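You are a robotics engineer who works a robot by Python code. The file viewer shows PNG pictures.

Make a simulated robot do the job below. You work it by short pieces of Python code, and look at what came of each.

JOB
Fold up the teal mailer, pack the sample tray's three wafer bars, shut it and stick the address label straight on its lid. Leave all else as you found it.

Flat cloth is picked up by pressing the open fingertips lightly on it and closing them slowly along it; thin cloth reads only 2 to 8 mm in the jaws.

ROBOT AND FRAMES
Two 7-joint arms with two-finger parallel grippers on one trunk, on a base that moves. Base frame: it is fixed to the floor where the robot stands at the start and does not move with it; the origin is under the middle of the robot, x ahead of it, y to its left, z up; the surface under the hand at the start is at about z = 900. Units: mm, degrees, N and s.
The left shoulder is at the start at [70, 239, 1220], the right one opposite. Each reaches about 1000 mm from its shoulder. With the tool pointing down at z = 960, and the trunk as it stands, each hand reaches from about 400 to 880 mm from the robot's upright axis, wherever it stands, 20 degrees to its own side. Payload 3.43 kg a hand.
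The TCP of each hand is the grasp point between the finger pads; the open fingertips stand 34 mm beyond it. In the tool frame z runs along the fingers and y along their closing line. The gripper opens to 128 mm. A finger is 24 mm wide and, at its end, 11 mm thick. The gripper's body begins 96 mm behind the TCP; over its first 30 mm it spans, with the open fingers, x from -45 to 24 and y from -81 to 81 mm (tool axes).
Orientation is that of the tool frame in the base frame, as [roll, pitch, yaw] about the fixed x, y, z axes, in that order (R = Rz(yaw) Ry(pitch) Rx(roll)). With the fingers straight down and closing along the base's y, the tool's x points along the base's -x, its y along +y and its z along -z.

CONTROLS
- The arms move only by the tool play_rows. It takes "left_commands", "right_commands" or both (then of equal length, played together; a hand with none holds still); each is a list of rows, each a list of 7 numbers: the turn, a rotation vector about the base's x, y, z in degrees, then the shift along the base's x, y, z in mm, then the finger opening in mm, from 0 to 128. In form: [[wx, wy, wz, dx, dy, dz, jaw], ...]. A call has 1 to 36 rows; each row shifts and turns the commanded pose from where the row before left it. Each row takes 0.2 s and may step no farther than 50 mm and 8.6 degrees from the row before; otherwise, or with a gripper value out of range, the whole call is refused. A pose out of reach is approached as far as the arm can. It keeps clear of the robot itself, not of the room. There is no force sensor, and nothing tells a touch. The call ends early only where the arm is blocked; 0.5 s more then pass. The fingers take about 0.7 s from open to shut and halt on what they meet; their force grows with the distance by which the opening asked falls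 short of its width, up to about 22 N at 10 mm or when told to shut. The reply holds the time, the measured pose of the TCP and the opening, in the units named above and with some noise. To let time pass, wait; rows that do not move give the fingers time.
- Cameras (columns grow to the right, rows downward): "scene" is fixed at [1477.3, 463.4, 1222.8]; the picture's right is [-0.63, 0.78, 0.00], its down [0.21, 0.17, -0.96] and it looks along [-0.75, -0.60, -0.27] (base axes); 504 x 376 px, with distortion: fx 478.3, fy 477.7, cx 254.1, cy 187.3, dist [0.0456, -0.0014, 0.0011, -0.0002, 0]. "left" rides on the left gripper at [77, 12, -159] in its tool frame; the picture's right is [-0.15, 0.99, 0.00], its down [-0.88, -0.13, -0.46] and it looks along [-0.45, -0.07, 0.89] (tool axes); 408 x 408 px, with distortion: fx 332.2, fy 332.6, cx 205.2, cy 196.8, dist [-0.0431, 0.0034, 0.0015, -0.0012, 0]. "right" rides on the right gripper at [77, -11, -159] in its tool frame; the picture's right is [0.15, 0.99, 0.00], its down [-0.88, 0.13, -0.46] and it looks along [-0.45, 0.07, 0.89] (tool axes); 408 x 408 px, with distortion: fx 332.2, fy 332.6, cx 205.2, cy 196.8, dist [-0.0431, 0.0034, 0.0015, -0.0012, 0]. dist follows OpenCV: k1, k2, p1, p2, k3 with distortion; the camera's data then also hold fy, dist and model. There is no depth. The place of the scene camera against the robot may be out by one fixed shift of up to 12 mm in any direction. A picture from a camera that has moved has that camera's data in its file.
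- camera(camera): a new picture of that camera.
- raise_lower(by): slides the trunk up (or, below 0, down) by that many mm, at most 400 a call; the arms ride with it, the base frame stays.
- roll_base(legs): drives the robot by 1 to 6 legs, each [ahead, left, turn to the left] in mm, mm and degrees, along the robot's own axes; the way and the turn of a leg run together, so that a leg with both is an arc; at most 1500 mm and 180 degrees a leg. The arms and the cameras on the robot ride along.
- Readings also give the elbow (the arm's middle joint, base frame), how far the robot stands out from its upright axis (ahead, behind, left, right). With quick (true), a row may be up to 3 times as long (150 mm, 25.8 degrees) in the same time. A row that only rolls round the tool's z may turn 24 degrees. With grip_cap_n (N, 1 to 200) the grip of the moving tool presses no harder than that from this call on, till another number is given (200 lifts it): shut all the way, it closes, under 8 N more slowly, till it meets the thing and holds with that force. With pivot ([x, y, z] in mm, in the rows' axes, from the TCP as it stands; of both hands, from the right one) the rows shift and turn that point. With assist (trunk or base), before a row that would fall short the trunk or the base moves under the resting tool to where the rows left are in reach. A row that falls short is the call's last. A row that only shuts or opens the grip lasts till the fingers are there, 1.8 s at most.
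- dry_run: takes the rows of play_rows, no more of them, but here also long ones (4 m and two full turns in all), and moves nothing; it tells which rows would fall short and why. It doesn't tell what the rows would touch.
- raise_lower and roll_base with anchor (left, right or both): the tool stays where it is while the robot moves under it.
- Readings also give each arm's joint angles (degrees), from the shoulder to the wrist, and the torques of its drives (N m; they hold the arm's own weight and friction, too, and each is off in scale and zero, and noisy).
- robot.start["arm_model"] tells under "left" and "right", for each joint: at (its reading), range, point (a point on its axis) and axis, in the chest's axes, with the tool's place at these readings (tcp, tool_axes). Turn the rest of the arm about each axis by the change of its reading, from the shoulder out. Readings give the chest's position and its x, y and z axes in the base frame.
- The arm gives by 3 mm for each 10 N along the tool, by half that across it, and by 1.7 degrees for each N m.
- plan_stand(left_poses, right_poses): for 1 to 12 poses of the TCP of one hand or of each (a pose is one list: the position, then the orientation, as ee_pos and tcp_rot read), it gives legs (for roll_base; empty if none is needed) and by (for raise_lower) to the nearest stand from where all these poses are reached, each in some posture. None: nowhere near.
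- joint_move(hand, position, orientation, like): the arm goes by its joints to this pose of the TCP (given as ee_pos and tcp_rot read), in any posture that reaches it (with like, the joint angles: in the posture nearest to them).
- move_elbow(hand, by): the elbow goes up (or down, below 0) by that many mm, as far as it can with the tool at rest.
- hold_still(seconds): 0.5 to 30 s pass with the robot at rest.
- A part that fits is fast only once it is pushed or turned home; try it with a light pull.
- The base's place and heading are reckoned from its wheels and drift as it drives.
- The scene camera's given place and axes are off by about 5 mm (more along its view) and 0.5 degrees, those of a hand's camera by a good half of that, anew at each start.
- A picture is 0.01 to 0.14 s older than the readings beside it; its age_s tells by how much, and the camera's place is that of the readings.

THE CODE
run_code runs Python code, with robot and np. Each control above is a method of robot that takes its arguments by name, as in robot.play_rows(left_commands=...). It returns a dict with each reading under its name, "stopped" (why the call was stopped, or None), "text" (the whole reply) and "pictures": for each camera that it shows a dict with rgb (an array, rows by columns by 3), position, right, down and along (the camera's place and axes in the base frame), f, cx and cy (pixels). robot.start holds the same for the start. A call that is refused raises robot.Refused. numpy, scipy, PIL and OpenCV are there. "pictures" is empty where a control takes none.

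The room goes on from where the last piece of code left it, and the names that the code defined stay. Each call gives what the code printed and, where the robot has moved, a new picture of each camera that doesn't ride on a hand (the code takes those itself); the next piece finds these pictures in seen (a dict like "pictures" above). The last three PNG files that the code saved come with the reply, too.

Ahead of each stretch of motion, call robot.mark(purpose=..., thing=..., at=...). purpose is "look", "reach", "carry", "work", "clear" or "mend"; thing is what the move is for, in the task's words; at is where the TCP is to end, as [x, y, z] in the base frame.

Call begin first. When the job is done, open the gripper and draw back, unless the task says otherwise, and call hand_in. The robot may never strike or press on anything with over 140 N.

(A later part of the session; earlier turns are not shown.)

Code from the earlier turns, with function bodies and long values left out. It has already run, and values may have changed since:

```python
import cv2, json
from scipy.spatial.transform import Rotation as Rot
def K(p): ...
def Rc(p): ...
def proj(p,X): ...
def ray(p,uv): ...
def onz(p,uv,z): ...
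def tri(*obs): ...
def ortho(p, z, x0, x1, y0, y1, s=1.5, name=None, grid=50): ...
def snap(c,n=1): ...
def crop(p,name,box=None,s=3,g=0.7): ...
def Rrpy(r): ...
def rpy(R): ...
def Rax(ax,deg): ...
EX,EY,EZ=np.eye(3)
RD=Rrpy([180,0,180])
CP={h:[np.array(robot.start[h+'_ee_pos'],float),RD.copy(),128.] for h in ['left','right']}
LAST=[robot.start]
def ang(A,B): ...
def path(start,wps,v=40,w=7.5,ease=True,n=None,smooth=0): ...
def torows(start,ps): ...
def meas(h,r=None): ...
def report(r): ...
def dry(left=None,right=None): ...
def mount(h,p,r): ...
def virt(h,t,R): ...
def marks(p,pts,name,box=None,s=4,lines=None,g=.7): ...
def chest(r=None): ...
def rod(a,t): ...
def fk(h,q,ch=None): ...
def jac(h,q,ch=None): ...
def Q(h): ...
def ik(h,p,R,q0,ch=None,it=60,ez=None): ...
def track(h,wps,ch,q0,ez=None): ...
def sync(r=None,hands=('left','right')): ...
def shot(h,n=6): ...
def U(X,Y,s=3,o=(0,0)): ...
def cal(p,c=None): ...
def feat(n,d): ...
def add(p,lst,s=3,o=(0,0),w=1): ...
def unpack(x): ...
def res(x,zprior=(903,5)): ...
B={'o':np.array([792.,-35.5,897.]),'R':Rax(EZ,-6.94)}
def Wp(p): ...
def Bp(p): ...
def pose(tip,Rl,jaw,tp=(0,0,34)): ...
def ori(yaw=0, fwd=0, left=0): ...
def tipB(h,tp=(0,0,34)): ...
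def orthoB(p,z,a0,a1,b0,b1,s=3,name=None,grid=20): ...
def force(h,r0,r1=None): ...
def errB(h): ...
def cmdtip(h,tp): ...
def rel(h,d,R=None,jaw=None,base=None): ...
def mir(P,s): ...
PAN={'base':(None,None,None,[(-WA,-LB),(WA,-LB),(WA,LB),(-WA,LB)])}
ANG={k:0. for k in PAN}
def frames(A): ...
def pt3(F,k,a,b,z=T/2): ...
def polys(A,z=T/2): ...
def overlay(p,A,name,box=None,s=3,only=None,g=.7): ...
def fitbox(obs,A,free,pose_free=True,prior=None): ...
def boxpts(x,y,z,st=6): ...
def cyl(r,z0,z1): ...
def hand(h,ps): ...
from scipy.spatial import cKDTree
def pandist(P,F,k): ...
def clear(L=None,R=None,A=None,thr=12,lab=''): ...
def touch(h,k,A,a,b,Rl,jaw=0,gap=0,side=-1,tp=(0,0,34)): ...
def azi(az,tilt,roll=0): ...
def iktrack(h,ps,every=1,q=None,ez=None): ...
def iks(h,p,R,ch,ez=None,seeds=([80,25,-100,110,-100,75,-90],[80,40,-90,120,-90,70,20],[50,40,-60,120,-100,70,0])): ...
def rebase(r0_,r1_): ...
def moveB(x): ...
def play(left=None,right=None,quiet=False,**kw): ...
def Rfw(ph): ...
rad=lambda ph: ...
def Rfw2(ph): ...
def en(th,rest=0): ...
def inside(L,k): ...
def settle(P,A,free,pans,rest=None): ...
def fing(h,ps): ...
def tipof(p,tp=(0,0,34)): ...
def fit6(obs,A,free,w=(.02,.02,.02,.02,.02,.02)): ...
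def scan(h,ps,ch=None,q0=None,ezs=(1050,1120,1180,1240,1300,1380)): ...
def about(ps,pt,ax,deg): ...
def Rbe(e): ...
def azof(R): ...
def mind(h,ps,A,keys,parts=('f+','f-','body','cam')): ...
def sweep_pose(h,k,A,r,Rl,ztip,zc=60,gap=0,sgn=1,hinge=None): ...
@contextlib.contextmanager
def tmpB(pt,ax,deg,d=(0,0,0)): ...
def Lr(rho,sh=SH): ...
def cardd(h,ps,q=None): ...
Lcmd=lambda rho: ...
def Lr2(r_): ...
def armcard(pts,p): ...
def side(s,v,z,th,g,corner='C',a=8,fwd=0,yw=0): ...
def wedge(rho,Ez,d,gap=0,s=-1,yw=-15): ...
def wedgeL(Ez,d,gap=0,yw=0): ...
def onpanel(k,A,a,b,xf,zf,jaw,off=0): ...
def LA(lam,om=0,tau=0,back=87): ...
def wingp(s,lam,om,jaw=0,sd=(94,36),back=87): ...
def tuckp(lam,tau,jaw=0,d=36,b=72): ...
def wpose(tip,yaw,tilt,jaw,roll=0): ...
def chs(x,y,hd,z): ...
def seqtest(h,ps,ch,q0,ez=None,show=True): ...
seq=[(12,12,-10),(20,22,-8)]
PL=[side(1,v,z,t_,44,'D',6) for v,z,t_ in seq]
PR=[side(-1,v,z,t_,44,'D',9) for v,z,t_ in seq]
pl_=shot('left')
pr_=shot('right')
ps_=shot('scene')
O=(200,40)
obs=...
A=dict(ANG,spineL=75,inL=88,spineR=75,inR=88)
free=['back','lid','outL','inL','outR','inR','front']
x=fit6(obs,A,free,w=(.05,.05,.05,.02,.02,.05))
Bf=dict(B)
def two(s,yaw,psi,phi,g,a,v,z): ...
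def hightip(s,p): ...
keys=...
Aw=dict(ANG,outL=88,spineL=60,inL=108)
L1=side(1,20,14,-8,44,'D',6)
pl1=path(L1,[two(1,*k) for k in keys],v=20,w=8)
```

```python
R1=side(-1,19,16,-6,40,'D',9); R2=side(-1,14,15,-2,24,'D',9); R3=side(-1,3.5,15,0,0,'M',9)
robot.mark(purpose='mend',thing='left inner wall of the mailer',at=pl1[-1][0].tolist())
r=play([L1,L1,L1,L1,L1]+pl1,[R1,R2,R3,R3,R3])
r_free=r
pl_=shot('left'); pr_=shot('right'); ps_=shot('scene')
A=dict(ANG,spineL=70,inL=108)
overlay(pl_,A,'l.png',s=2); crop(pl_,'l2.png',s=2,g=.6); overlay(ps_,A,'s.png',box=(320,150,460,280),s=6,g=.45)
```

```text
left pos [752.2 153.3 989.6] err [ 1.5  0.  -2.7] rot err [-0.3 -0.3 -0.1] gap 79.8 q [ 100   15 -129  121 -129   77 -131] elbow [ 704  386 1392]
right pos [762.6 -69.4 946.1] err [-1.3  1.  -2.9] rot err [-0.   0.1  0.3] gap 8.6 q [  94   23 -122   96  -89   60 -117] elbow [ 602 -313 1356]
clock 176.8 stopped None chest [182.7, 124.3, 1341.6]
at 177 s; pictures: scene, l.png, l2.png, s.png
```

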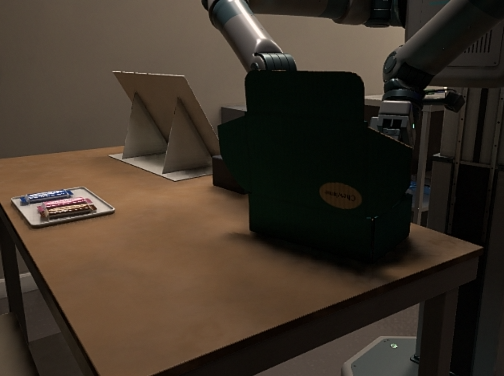

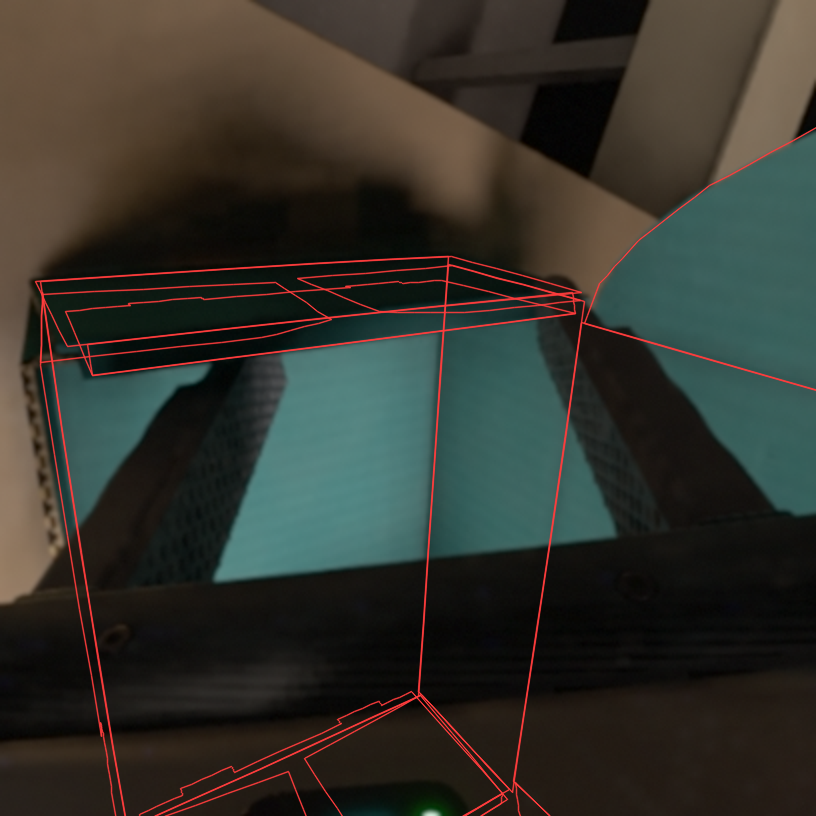

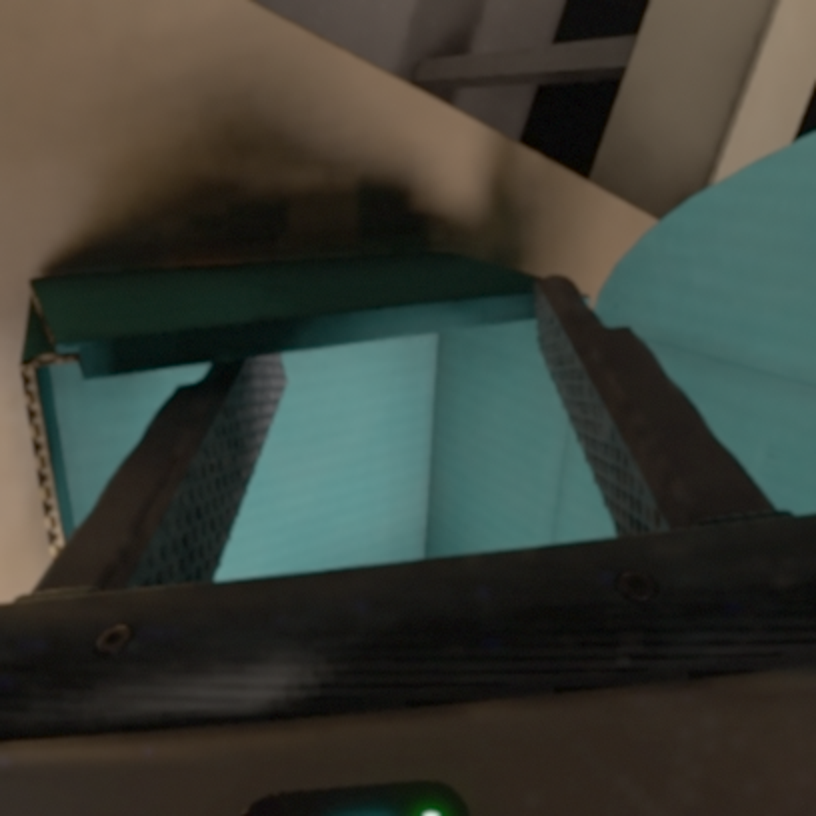

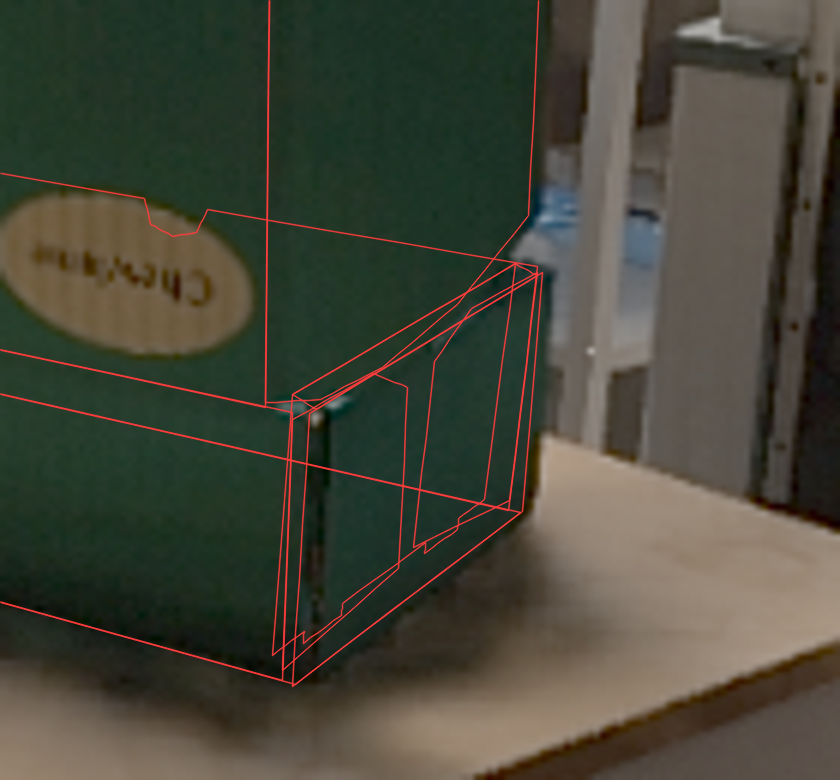

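```python
Rl_=side(-1,5.5,17,-3,20,'D',9)
robot.mark(purpose='work',thing='tabs of the left inner wall',at=two(1,75,32,8,80,-20,0,29)[0].tolist())
for v,z in[(1,38),(0,34),(0,30),(0,27)]:
    r=play([two(1,75,32,8,80,-20,v,z)],[Rl_],quiet=True)
    print(v,z,errB('left'),errB('right'),force('left',r_free,r),r['left_finger_gap'],tipB('left',(0,r['left_finger_gap']/2,34)),tipB('right',(0,10,34)))
    if errB('left')[2]>4: break
pl_=shot('left'); pr_=shot('right'); ps_=shot('scene')
crop(pl_,'l2.png',box=(0,100,320,220),s=3,g=.5); crop(ps_,'s.png',box=(340,170,440,280),s=8,g=.45)
```

```text
1 38 [ 1.8 -1.2  0.2] [-0.7  2.9 -1.5] [-1.1  1.9 -2.9] 79.7 [ 49.9 121.1  81.8] [   8.2 -111.5   15.6]
0 34 [ 0.3 -3.6  2.8] [-1.7  3.  -1. ] [-1.4  3.7 -8.4] 79.7 [ 48.5 119.5  80.7] [   7.2 -111.2   16.2]
0 30 [-1.1 -2.9  4.8] [-1.9  2.9 -0.8] [ -1.1   3.7 -14. ] 80.4 [ 47.5 120.2  79.3] [   7.  -111.3   16.4]
at 179 s; pictures: scene, l2.png, s.png
```

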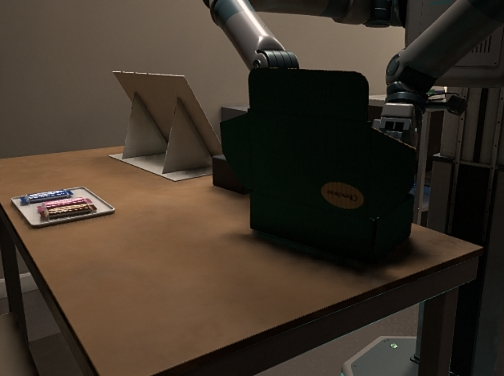

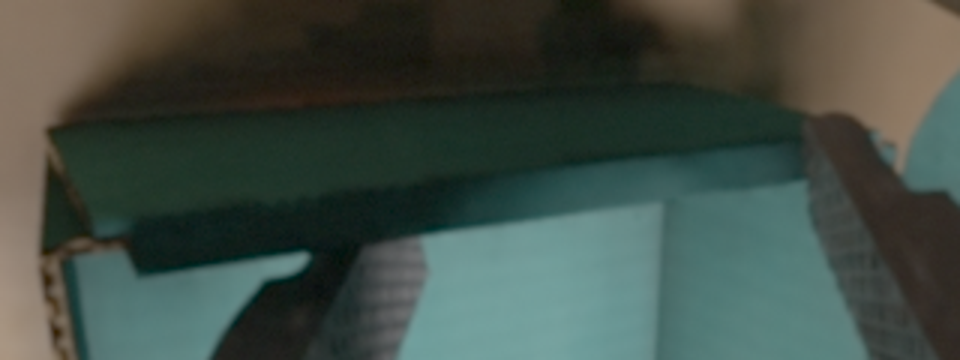

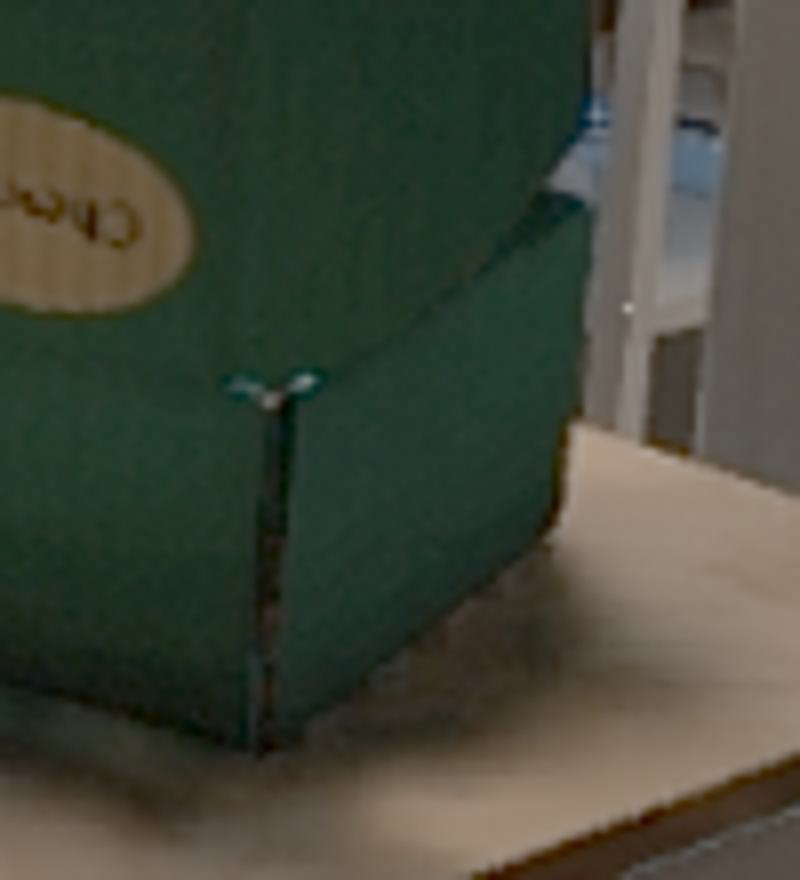

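```python
Rl_=side(-1,2.5,17,-3,20,'D',9)
for v,z in[(-1,38),(-5,38.5),(-5,34),(-5,30),(-5,26)]:
    r=play([two(1,74,32,8,80,-20,v,z)],[Rl_],quiet=True); g_=r['left_finger_gap']
    print(v,z,errB('left'),errB('right'),force('left',r_free,r),force('right',r_free,r),g_,tipB('left',(0,g_/2,34)),tipB('left',(12,-g_/2,34)),tipB('right',(0,10,34)))
    if errB('left')[2]>9: break
pl_=shot('left'); pr_=shot('right'); ps_=shot('scene')
crop(pl_,'l2.png',box=(0,100,320,220),s=3,g=.5); crop(ps_,'s.png',box=(340,170,440,280),s=8,g=.45)
```

```text
-1 38 [-1.1 -4.2 -1.3] [-2.2  4.7  0.3] [-2.8  7.6  2.7] [ 1.8 -9.  -1.1] 80.9 [ 47.5 121.3  80.9] [-20.8 116.2  36.1] [   6.7 -112.4   17.5]
-5 38.5 [ 2.  -4.4 -0.8] [-2.6  5.6  0.6] [-3.1 12.5  4.1] [  3.  -12.3  -2.7] 80.5 [ 50.2 125.3  81.4] [-17.8 119.1  37.2] [   6.2 -111.2   17.9]
-5 34 [-0.4 -5.3  2.9] [-2.9  5.7  0.5] [-2.3 11.  -3.2] [  2.8 -12.   -1.1] 80.4 [ 47.8 124.5  80.7] [-20.1 118.2  36.4] [   6.  -111.3   17.7]
-5 30 [-0.2 -4.8  5.2] [-3.1  7.2 -0.3] [ -0.3   9.8 -11.5] [  3.  -12.3  -1.7] 80.4 [ 48.1 124.9  79.6] [-19.3 118.9  34.5] [   5.9 -109.8   16.9]
-5 26 [-0.2 -5.   8.7] [-3.   7.2 -0.3] [  0.7   8.3 -22.3] [  1.8 -11.8  -1.4] 80.6 [ 48.1 124.9  79.4] [-19.2 118.8  33.9] [   6.  -109.8   16.9]
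at 182 s; pictures: scene, l2.png, s.png
```

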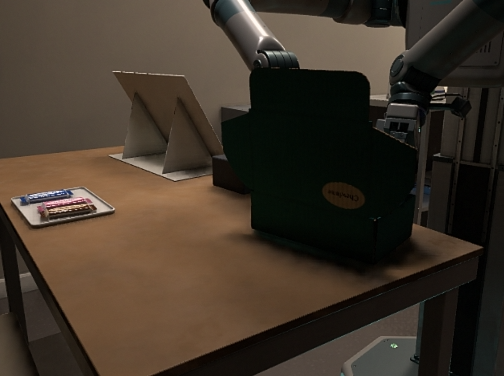

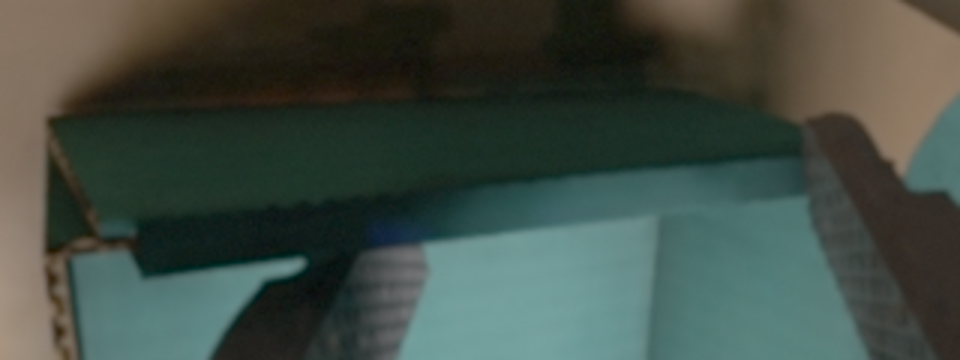

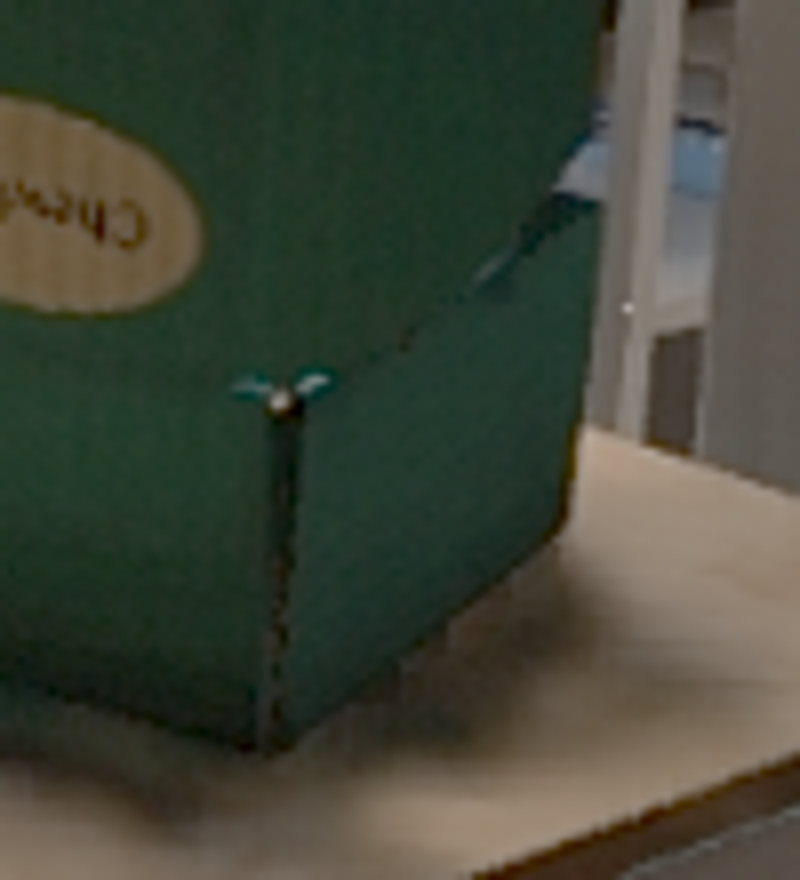

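```python
plp=pl_; prp=pr_; psp=ps_
Rl_=side(-1,8,17,-3,20,'D',9)
robot.mark(purpose='clear',thing='left inner wall of the mailer',at=two(1,66,32,8,80,-19,18,39)[0].tolist())
r=play([two(1,74,32,8,80,-20,3,32),two(1,71,32,8,80,-20,10,36),two(1,66,32,8,80,-19,17,40)],[Rl_]*3)
g_=r['left_finger_gap'];print(tipB('left',(0,g_/2,34)),tipB('left',(12,-g_/2,34)))
pl_=shot('left'); pr_=shot('right'); ps_=shot('scene')
crop(pl_,'l2.png',box=(0,100,320,220),s=3,g=.5); crop(ps_,'s.png',box=(340,170,440,280),s=8,g=.45); crop(pr_,'r.png',s=2,g=.6)
```

```text
left pos [751.3 147.3 990.4] err [-0.1 -0.5 -0.6] rot err [-0.2 -0.2  0. ] gap 79.7 q [  98   15 -126  121 -129   79 -124] elbow [ 704  387 1382]
right pos [762.5 -74.2 949.9] err [-1.4 -0.1 -1.6] rot err [0.4 0.2 0.3] gap 19.9 q [  95   22 -123   96  -89   61 -116] elbow [ 601 -310 1359]
clock 183.6 stopped None chest [183.8, 124.7, 1342.3]
[ 46.9 118.4  83.3] [-18.8 102.7  39.4]
at 184 s; pictures: scene, l2.png, s.png, r.png
```

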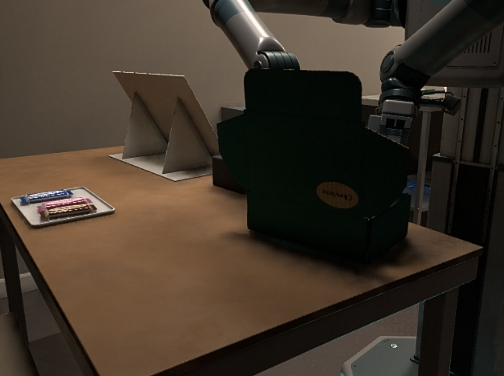

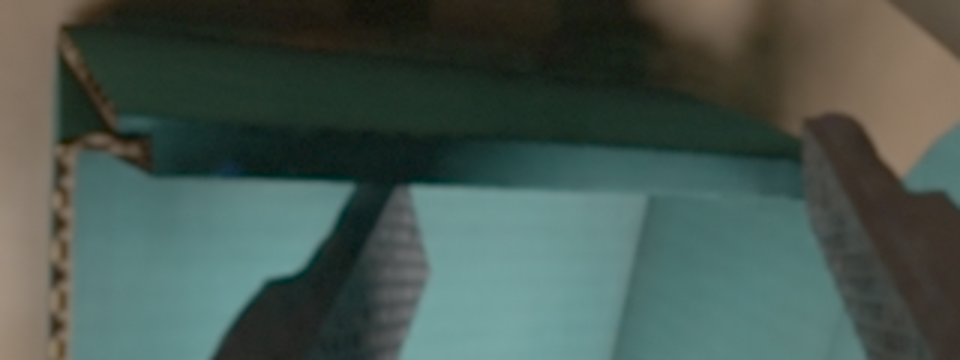

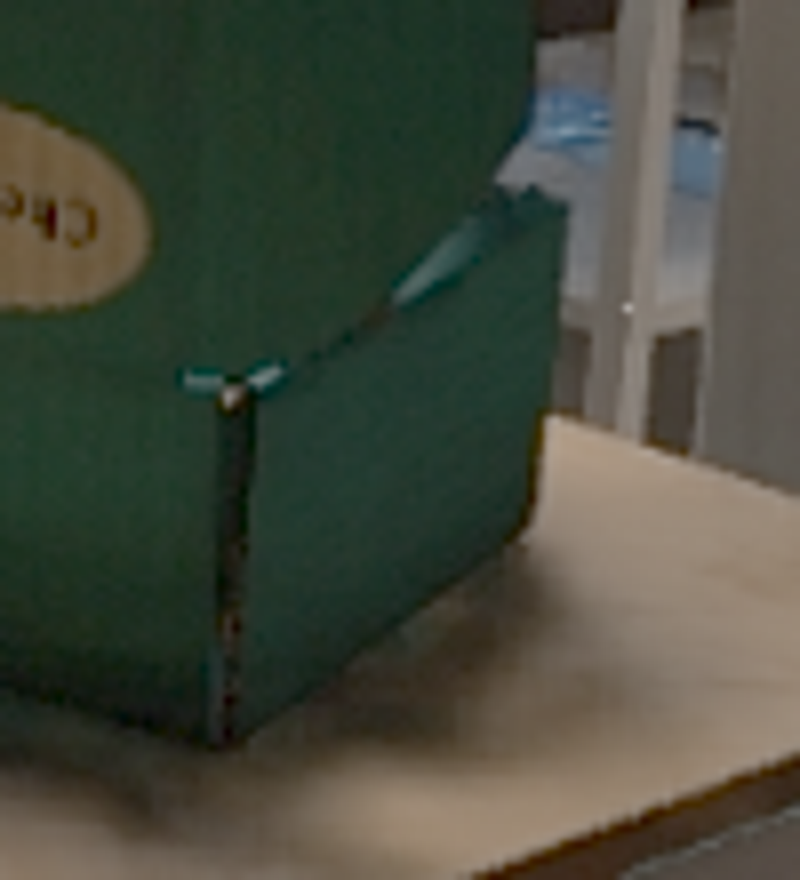

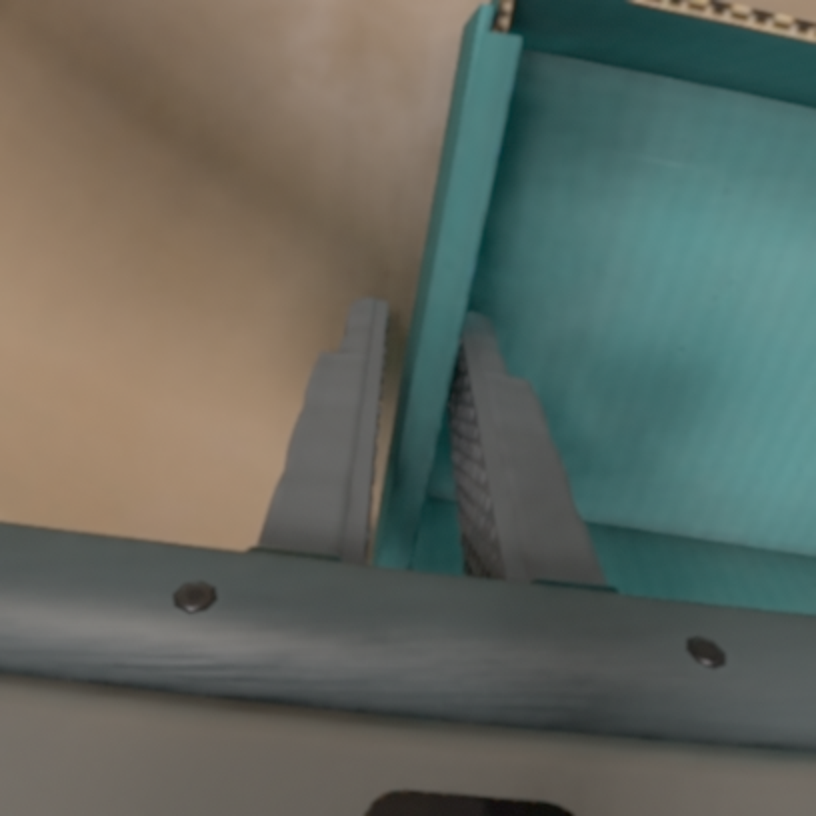

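```python
crop(pl_,'l2.png',box=(10,100,80,170),s=12,g=.5); crop(plp,'l3.png',box=(5,130,75,200),s=12,g=.5)
for be in(180,172,165):
    A=dict(ANG,outL=88,spineL=80,inL=be-78); F=frames(A)
    print(be,[np.round(proj(cal(pl_),Wp(pt3(F,k,a,b)+[0,-4,0]))[0],1).tolist() for k,a,b in[('outL',-78,120.3),('outL',-78,194.5),('inL',-74,201.5),('inL',-73,225),('inL',-71,274.5)]])
```

```text
180 [[17.5, 109.8], [38.5, 138.9], [48.6, 156.0], [41.6, 141.2], [31.0, 119.0]]
172 [[17.5, 109.8], [38.5, 138.9], [48.6, 156.0], [41.4, 147.9], [30.6, 135.9]]
165 [[17.5, 109.8], [38.5, 138.9], [48.6, 156.0], [41.4, 153.8], [30.6, 150.7]]
at 184 s; pictures: l2.png, l3.png
```

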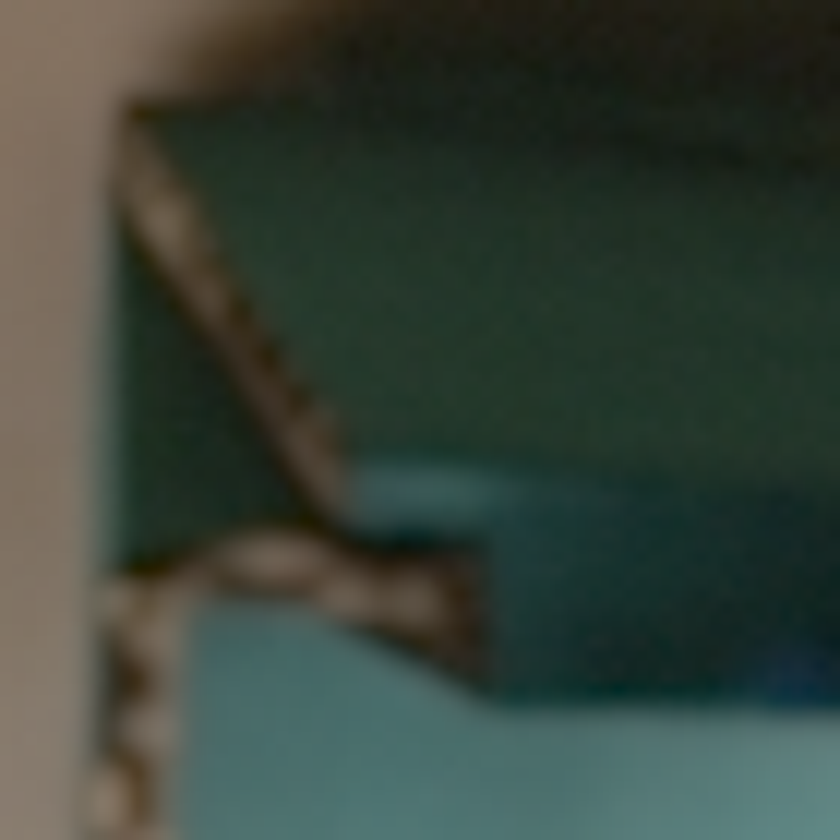

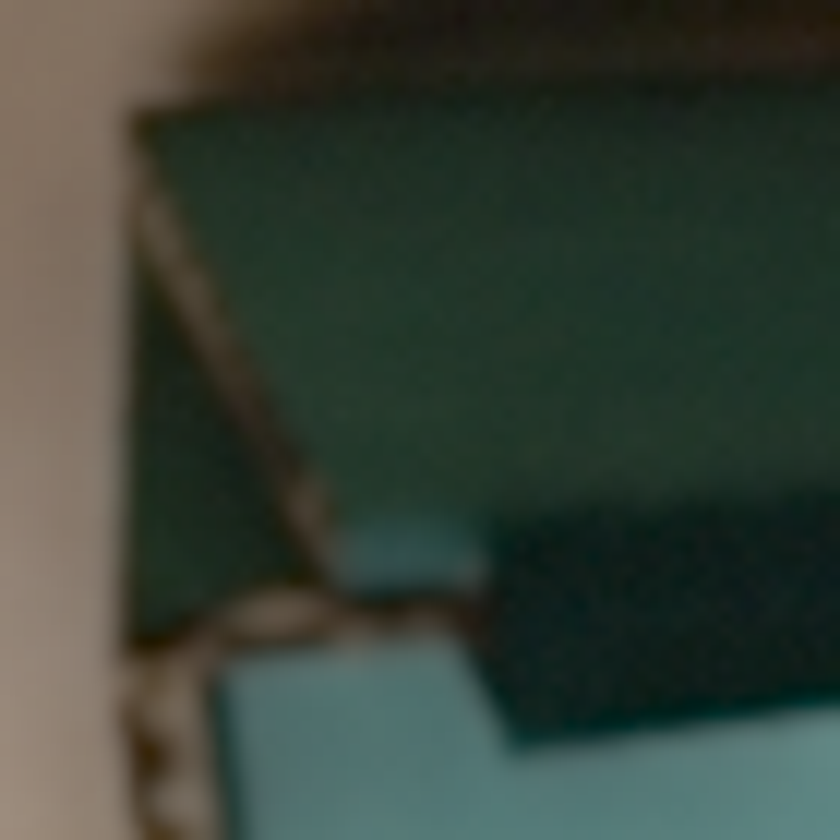

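```python
r_free=LAST[0]
robot.mark(purpose='work',thing='tabs of the left inner wall',at=two(1,74,32,8,80,-20,1,29)[0].tolist())
for v,z,yw_ in[(9,39,70),(2,38.5,73),(1,38,74),(1,33,74),(1,29,74)]:
    r=play([two(1,yw_,32,8,80,-20,v,z)],[side(-1,5,17,-3,20,'D',9)],quiet=True); g_=r['left_finger_gap']
    print(v,z,errB('left'),errB('right'),force('left',r_free,r),tipB('left',(0,g_/2,34)),tipB('left',(12,-g_/2,34)),tipB('right',(0,10,34)))
pr1=path(CP['right'],[side(-1,17,30,8,34,'D',9),side(-1,25,43,20,44,'D',9),side(-1,32,50,33,48,'D',9)],v=20,w=8)
for p in pr1[::2]+pr1[-1:]: print('%.0f'%mind('right',p,dict(ANG,inR=60),['outR','spineR']),end=' ')
cardd('right',pr1)
robot.mark(purpose='look',thing='tabs of the left inner wall',at=pr1[-1][0].tolist())
r=play(None,pr1); g_=r['left_finger_gap']; print(tipB('left',(0,g_/2,34)))
pl_=shot('left'); pr_=shot('right',12); prA=pr_
crop(pr_,'r.png',s=2,g=.55); crop(pr_,'r2.png',box=(290,60,408,260),s=5,g=.45)
```

```text
9 39 [ 1.1 -0.  -1.2] [-0.7  0.8 -2.5] [-1.1  0.1 -0.2] [ 48.1 121.4  81.7] [-18.7 111.3  37.9] [   8.1 -114.1   14.6]
2 38.5 [ 0.1 -2.6 -0.9] [-2.1  1.  -2.3] [-1.2  5.8 -3.7] [ 47.9 121.5  81.4] [-19.4 115.2  37.5] [   6.7 -113.9   14.8]
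1 38 [ 0.2 -2.6 -0.4] [-1.7  2.4 -3. ] [-0.6  7.7 -3.3] [ 48.2 121.   81.1] [-19.4 116.   37.5] [   7.1 -112.4   14.1]
1 33 [ 1.  -4.1  3.7] [-1.3  1.2 -1.1] [  2.1   5.7 -12.3] [ 49.1 119.6  80.6] [-18.4 114.4  36.4] [   7.6 -113.6   16. ]
1 29 [ 0.8 -3.9  3.9] [-1.4  1.3 -1.2] [  2.4   4.5 -17.6] [ 49.3 119.9  77.8] [-18.3 114.9  32.2] [   7.5 -113.5   15.9]
1 4 6 7 [(214, 299), (192, 283), (170, 268), (147, 240), (125, 209), (114, 195)] [ 765. -209. 1163.]
left pos [752.  153.7 984.2] err [ 1.3 -4.3  4.8] rot err [ 0.1 -1.9 -0.5] gap 80.8 q [  98   15 -130  121 -131   78 -129] elbow [ 705  384 1384]
right pos [761.8 -80.8 963.8] err [-2.2 -0.2 -1.6] rot err [0.2 0.  0.4] gap 48.4 q [  82   40 -105   92  -68   48 -150] elbow [ 524 -417 1282]
clock 189.2 stopped None chest [179.8, 122.3, 1341.3]
[ 50.  119.1  79.2]
at 189 s; pictures: scene, r.png, r2.png
```

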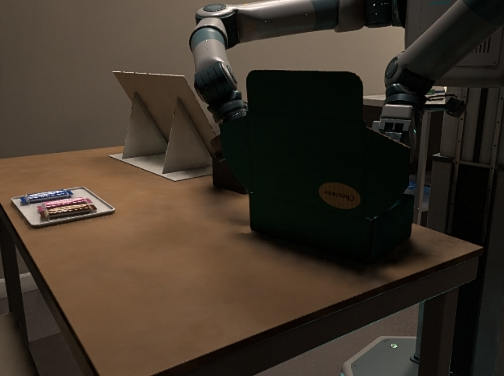

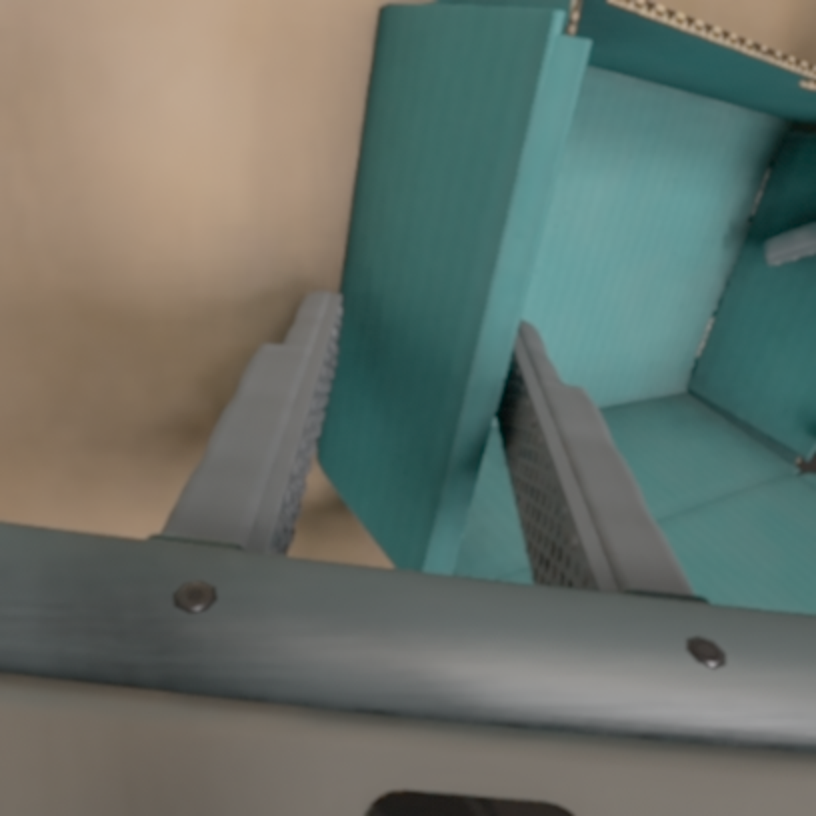

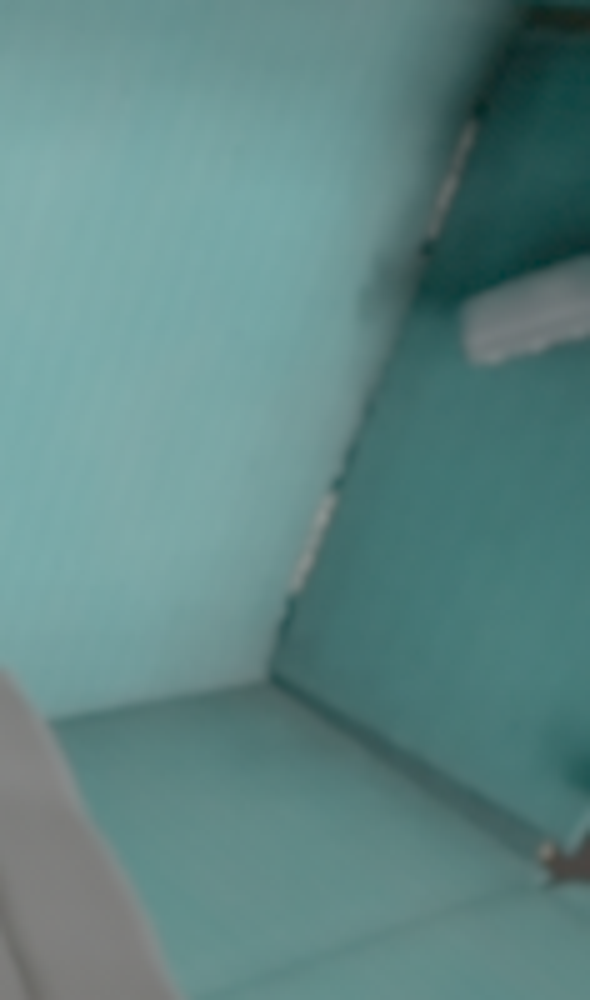

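```python
robot.mark(purpose='work',thing='tabs of the left inner wall',at=two(1,74,32,8,80,-20,1,21)[0].tolist())
ims=[prA]
for v,z in[(1,25),(1,21)]:
    r=play([two(1,74,32,8,80,-20,v,z)]*2,None,quiet=True); g_=r['left_finger_gap']
    print(v,z,errB('left'),force('left',r_free,r),g_,tipB('left',(0,g_/2,34)),tipB('left',(12,-g_/2,34)))
    ims.append(shot('right',10))
from PIL import Image
def strip(ims,box,s,name,g=.5):
    o=[]
    for p in ims:
        im=np.array(p['rgb'],float)[box[1]:box[3],box[0]:box[2]]; im=255*(im/255)**g
        o.append(cv2.resize(im,None,fx=s,fy=s,interpolation=cv2.INTER_CUBIC))
    Image.fromarray(np.clip(np.hstack(o),0,255).astype(np.uint8)).save(name)
strip(ims,(335,55,408,205),6,'r.png')
```

```text
1 25 [ 1.6 -3.9  7. ] [  2.5   2.7 -24.7] 81.5 [ 50.6 119.6  78.1] [-16.8 115.3  30.9]
1 21 [ 0.2 -4.3  9.6] [  2.5   1.1 -29.1] 82.2 [ 49.5 119.2  77.7] [-17.8 115.1  29.1]
at 191 s; pictures: scene, r.png
```

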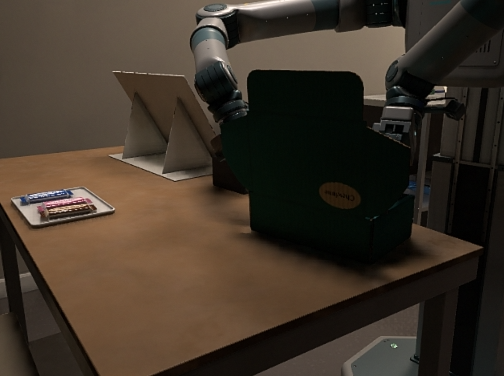

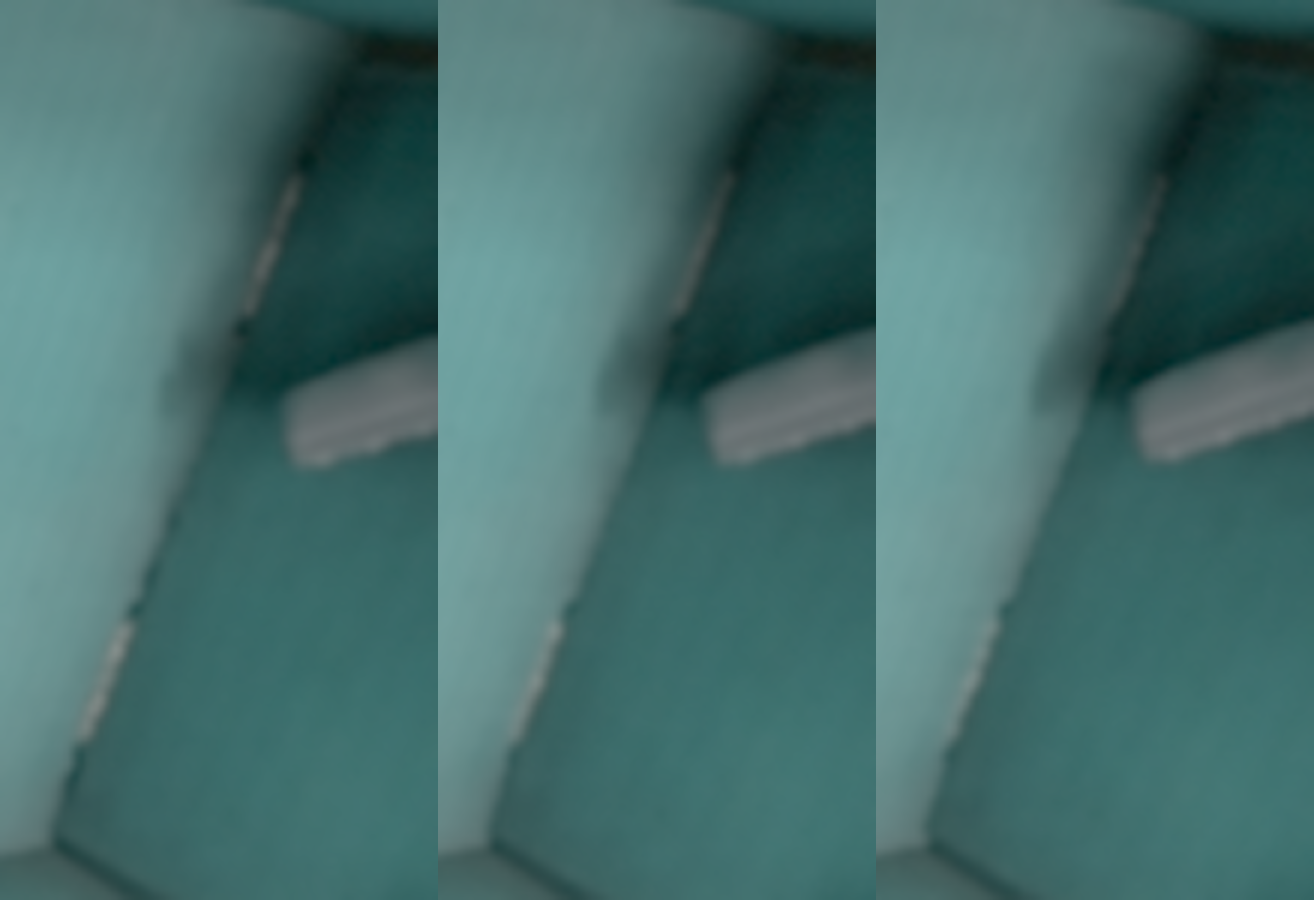

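```python
ims=[]
for v,z in[(1,17)]:
    r=play([two(1,74,32,8,80,-20,v,z)]*2,None,quiet=True); g_=r['left_finger_gap']
    print(v,z,errB('left'),force('left',r_free,r),g_,tipB('left',(0,g_/2,34)),tipB('left',(12,-g_/2,34)))
    ims.append(shot('right',8))
for v,z in[(5,30),(6,38)]:
    r=play([two(1,74,32,8,80,-20,v,z)]*2,None,quiet=True); g_=r['left_finger_gap']
    print(v,z,errB('left'),force('left',r_free,r),g_,tipB('left',(0,g_/2,34)),tipB('left',(12,-g_/2,34)))
    ims.append(shot('right',8))
strip(ims,(335,55,408,205),6,'r.png')
```

```text
1 17 [ 0.8 -3.7 12.4] [  3.9   1.1 -35.5] 82.6 [ 50.3 120.   76.9] [-17.  115.6  27.7]
5 30 [ 0.8 -0.4  2.3] [  2.8  -3.  -13.5] 81.1 [ 49.5 119.5  78. ] [-17.8 115.   31.5]
6 38 [ 1.1 -1.  -1.3] [ 0.  -2.1 -0.3] 79.6 [ 49.  117.7  80.4] [-18.5 113.3  36.7]
at 194 s; pictures: scene, r.png
```

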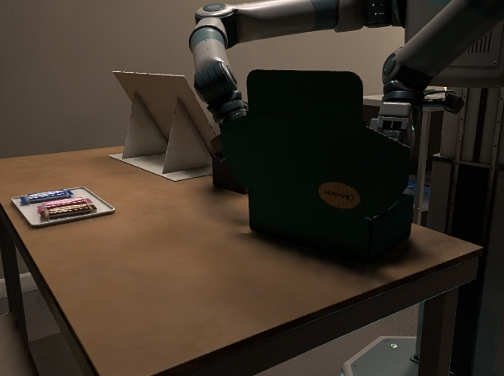

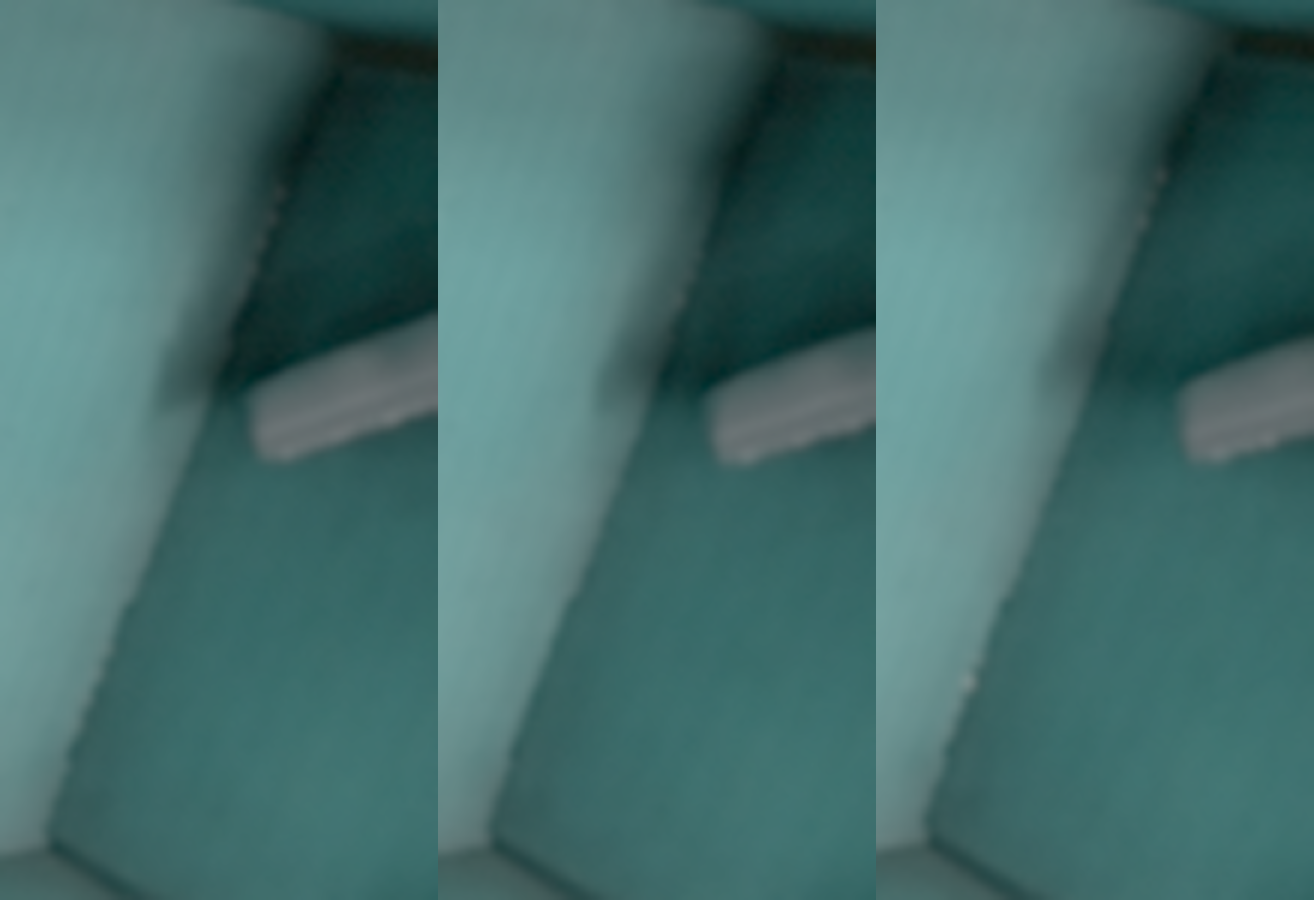

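```python
moveB([0,1.0,0])
keys=[(5,3,-20,50,6,29,50),(12,9,-8,58,2,25,49),(24,17,2,68,-3,22,48),(36,24,7,75,-7,21,48),(48,29,8,80,-11,20,49),(62,32,8,80,-16,17,49),(72,32,8,80,-19,11,45),(74,32,8,80,-20,6,41)]
Aw=dict(ANG,outR=88,spineR=60,inR=100)
Lh=two(1,74,32,8,80,-20,5,33)
for k in keys:
    p=two(-1,*k); print(k,hightip(-1,p),'high-wall %.0f'%mind('right',p,Aw,['outR','spineR','inR','wingR','lid','back'],('f-',)),'low-front %.0f'%mind('right',p,Aw,['front','spineR'],('f+',)),'body %.0f'%mind('right',p,Aw,list(PAN),('body','cam')),end=' ')
    H1=np.vstack(list(hand('right',p).values()));H2=np.vstack(list(hand('left',Lh).values())); print('hands %.0f'%cKDTree(H1).query(H2)[0].min())
pr1=path(CP['right'],[two(-1,*k) for k in keys],v=20,w=8.2)
print(len(pr1)); iktrack('right',pr1,4); d_=dry([Lh],pr1)
```

```text
B [754.1  47.3 900. ] 0.41
(5, 3, -20, 50, 6, 29, 50) [[34.2, 136.6, 35.1], [10.4, 138.2, 33.2]] high-wall 14 low-front 14 body 28 hands 139
(12, 9, -8, 58, 2, 25, 49) [[37.1, 147.3, 47.3], [13.9, 151.7, 43.0]] high-wall 24 low-front 17 body 42 hands 115
(24, 17, 2, 68, -3, 22, 48) [[44.4, 150.1, 64.3], [23.4, 160.1, 58.2]] high-wall 26 low-front 19 body 57 hands 87
(36, 24, 7, 75, -7, 21, 48) [[51.0, 142.4, 79.3], [33.3, 157.3, 73.2]] high-wall 19 low-front 21 body 64 hands 69
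(48, 29, 8, 80, -11, 20, 49) [[55.0, 130.6, 90.2], [41.0, 149.3, 85.0]] high-wall 15 low-front 20 body 69 hands 68
(62, 32, 8, 80, -16, 17, 49) [[53.5, 113.5, 94.3], [43.9, 135.3, 91.3]] high-wall 14 low-front 17 body 68 hands 60
(72, 32, 8, 80, -19, 11, 45) [[51.8, 105.0, 89.1], [45.5, 128.2, 88.4]] high-wall 9 low-front 12 body 64 hands 58
(74, 32, 8, 80, -20, 6, 41) [[50.8, 107.1, 84.7], [45.2, 130.5, 84.4]] high-wall 5 low-front 7 body 61 hands 61
14
r 0 e0 [  84   39 -107   93  -72   49 -146] [ 532 -410 1294]
r 4 e0 [  95   31 -118  105 -103   56 -124] [ 573 -362 1361]
r 8 e0 [  98   25 -123  115 -125   67 -125] [ 594 -325 1380]
r 12 e0 [ 100   21 -129  120 -135   68 -144] [ 605 -301 1395]
r 13 e0 [ 100   21 -130  120 -136   67 -147] [ 605 -301 1394]
every row is in reach
at 194 s; pictures: scene
```

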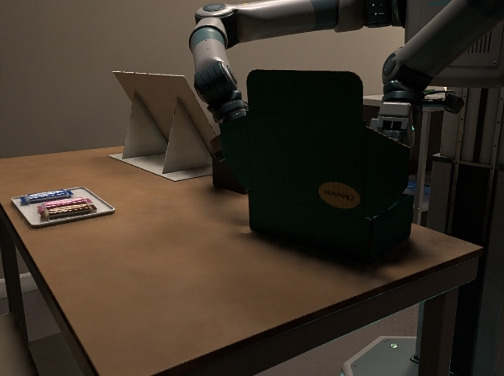

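```python
robot.mark(purpose='work',thing='tabs of the right inner wall',at=two(-1,74,32,8,80,-20,1,18)[0].tolist())
r=play([Lh],pr1); r_free=r
def repR(tag):
    r=LAST[0]; g_=r['right_finger_gap']; print(tag,errB('right'),force('right',r_free,r),g_,tipB('right',(0,-g_/2,34)),tipB('right',(12,g_/2,34)),'L',errB('left'),tipB('left',(12,-40,34)))
repR('start')
for v,z in[(2,39),(0,38.5),(0,33),(1,28)]:
    r=play([two(1,74,32,8,80,-20,3,33)],[two(-1,74,32,8,80,-20,v,z)],quiet=True); repR((v,z))
pr_=shot('right'); crop(pr_,'r.png',s=2,g=.55)
```

```text
left pos [752.7 153.8 983.5] err [ 2.  -1.2  0.1] rot err [-0.3 -0.9 -0.2] gap 80.2 q [  99   15 -129  121 -130   78 -130] elbow [ 705  381 1386]
right pos [751.2 -54.8 990.5] err [-1.   4.6 -0.9] rot err [0.3 0.  0.2] gap 78.8 q [ 101   20 -130  121 -136   67 -146] elbow [ 603 -296 1395]
clock 196.8 stopped None chest [181.7, 125.0, 1341.0]
start [-1.   4.6 -0.9] [0. 0. 0.] 78.8 [  46.6 -113.9   83.3] [ -20.5 -109.6   40.4] L [ 2.  -1.2  0.1] [-17.2 113.9  32.8]
(2, 39) [-1.2  6.5  0.5] [ 2.9 -1.7 -4. ] 78.8 [  46.3 -115.9   82.3] [ -21.  -111.5   39.9] L [ 0.7 -3.9  0.3] [-18.5 113.1  33. ]
(0, 38.5) [0.2 6.6 0. ] [ 1.8 -3.7 -2.3] 79.3 [  47.9 -117.9   81.5] [ -19.7 -113.2   38.7] L [ 0.5 -4.4  0.4] [-18.8 112.4  33.1]
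(0, 33) [-0.9  6.8  4.6] [ 0.8 -4.4 -7.6] 79.6 [  47.1 -117.5   81.2] [ -20.4 -112.8   37.5] L [-0.2 -3.7  0.6] [-19.4 113.   33.3]
(1, 28) [-1.6  6.3  5.6] [  3.9  -0.8 -12.3] 80.4 [  46.8 -117.2   78.3] [ -20.7 -112.9   33.1] L [-0.2 -3.7  0.6] [-19.5 113.1  33.3]
at 200 s; pictures: scene, r.png
```

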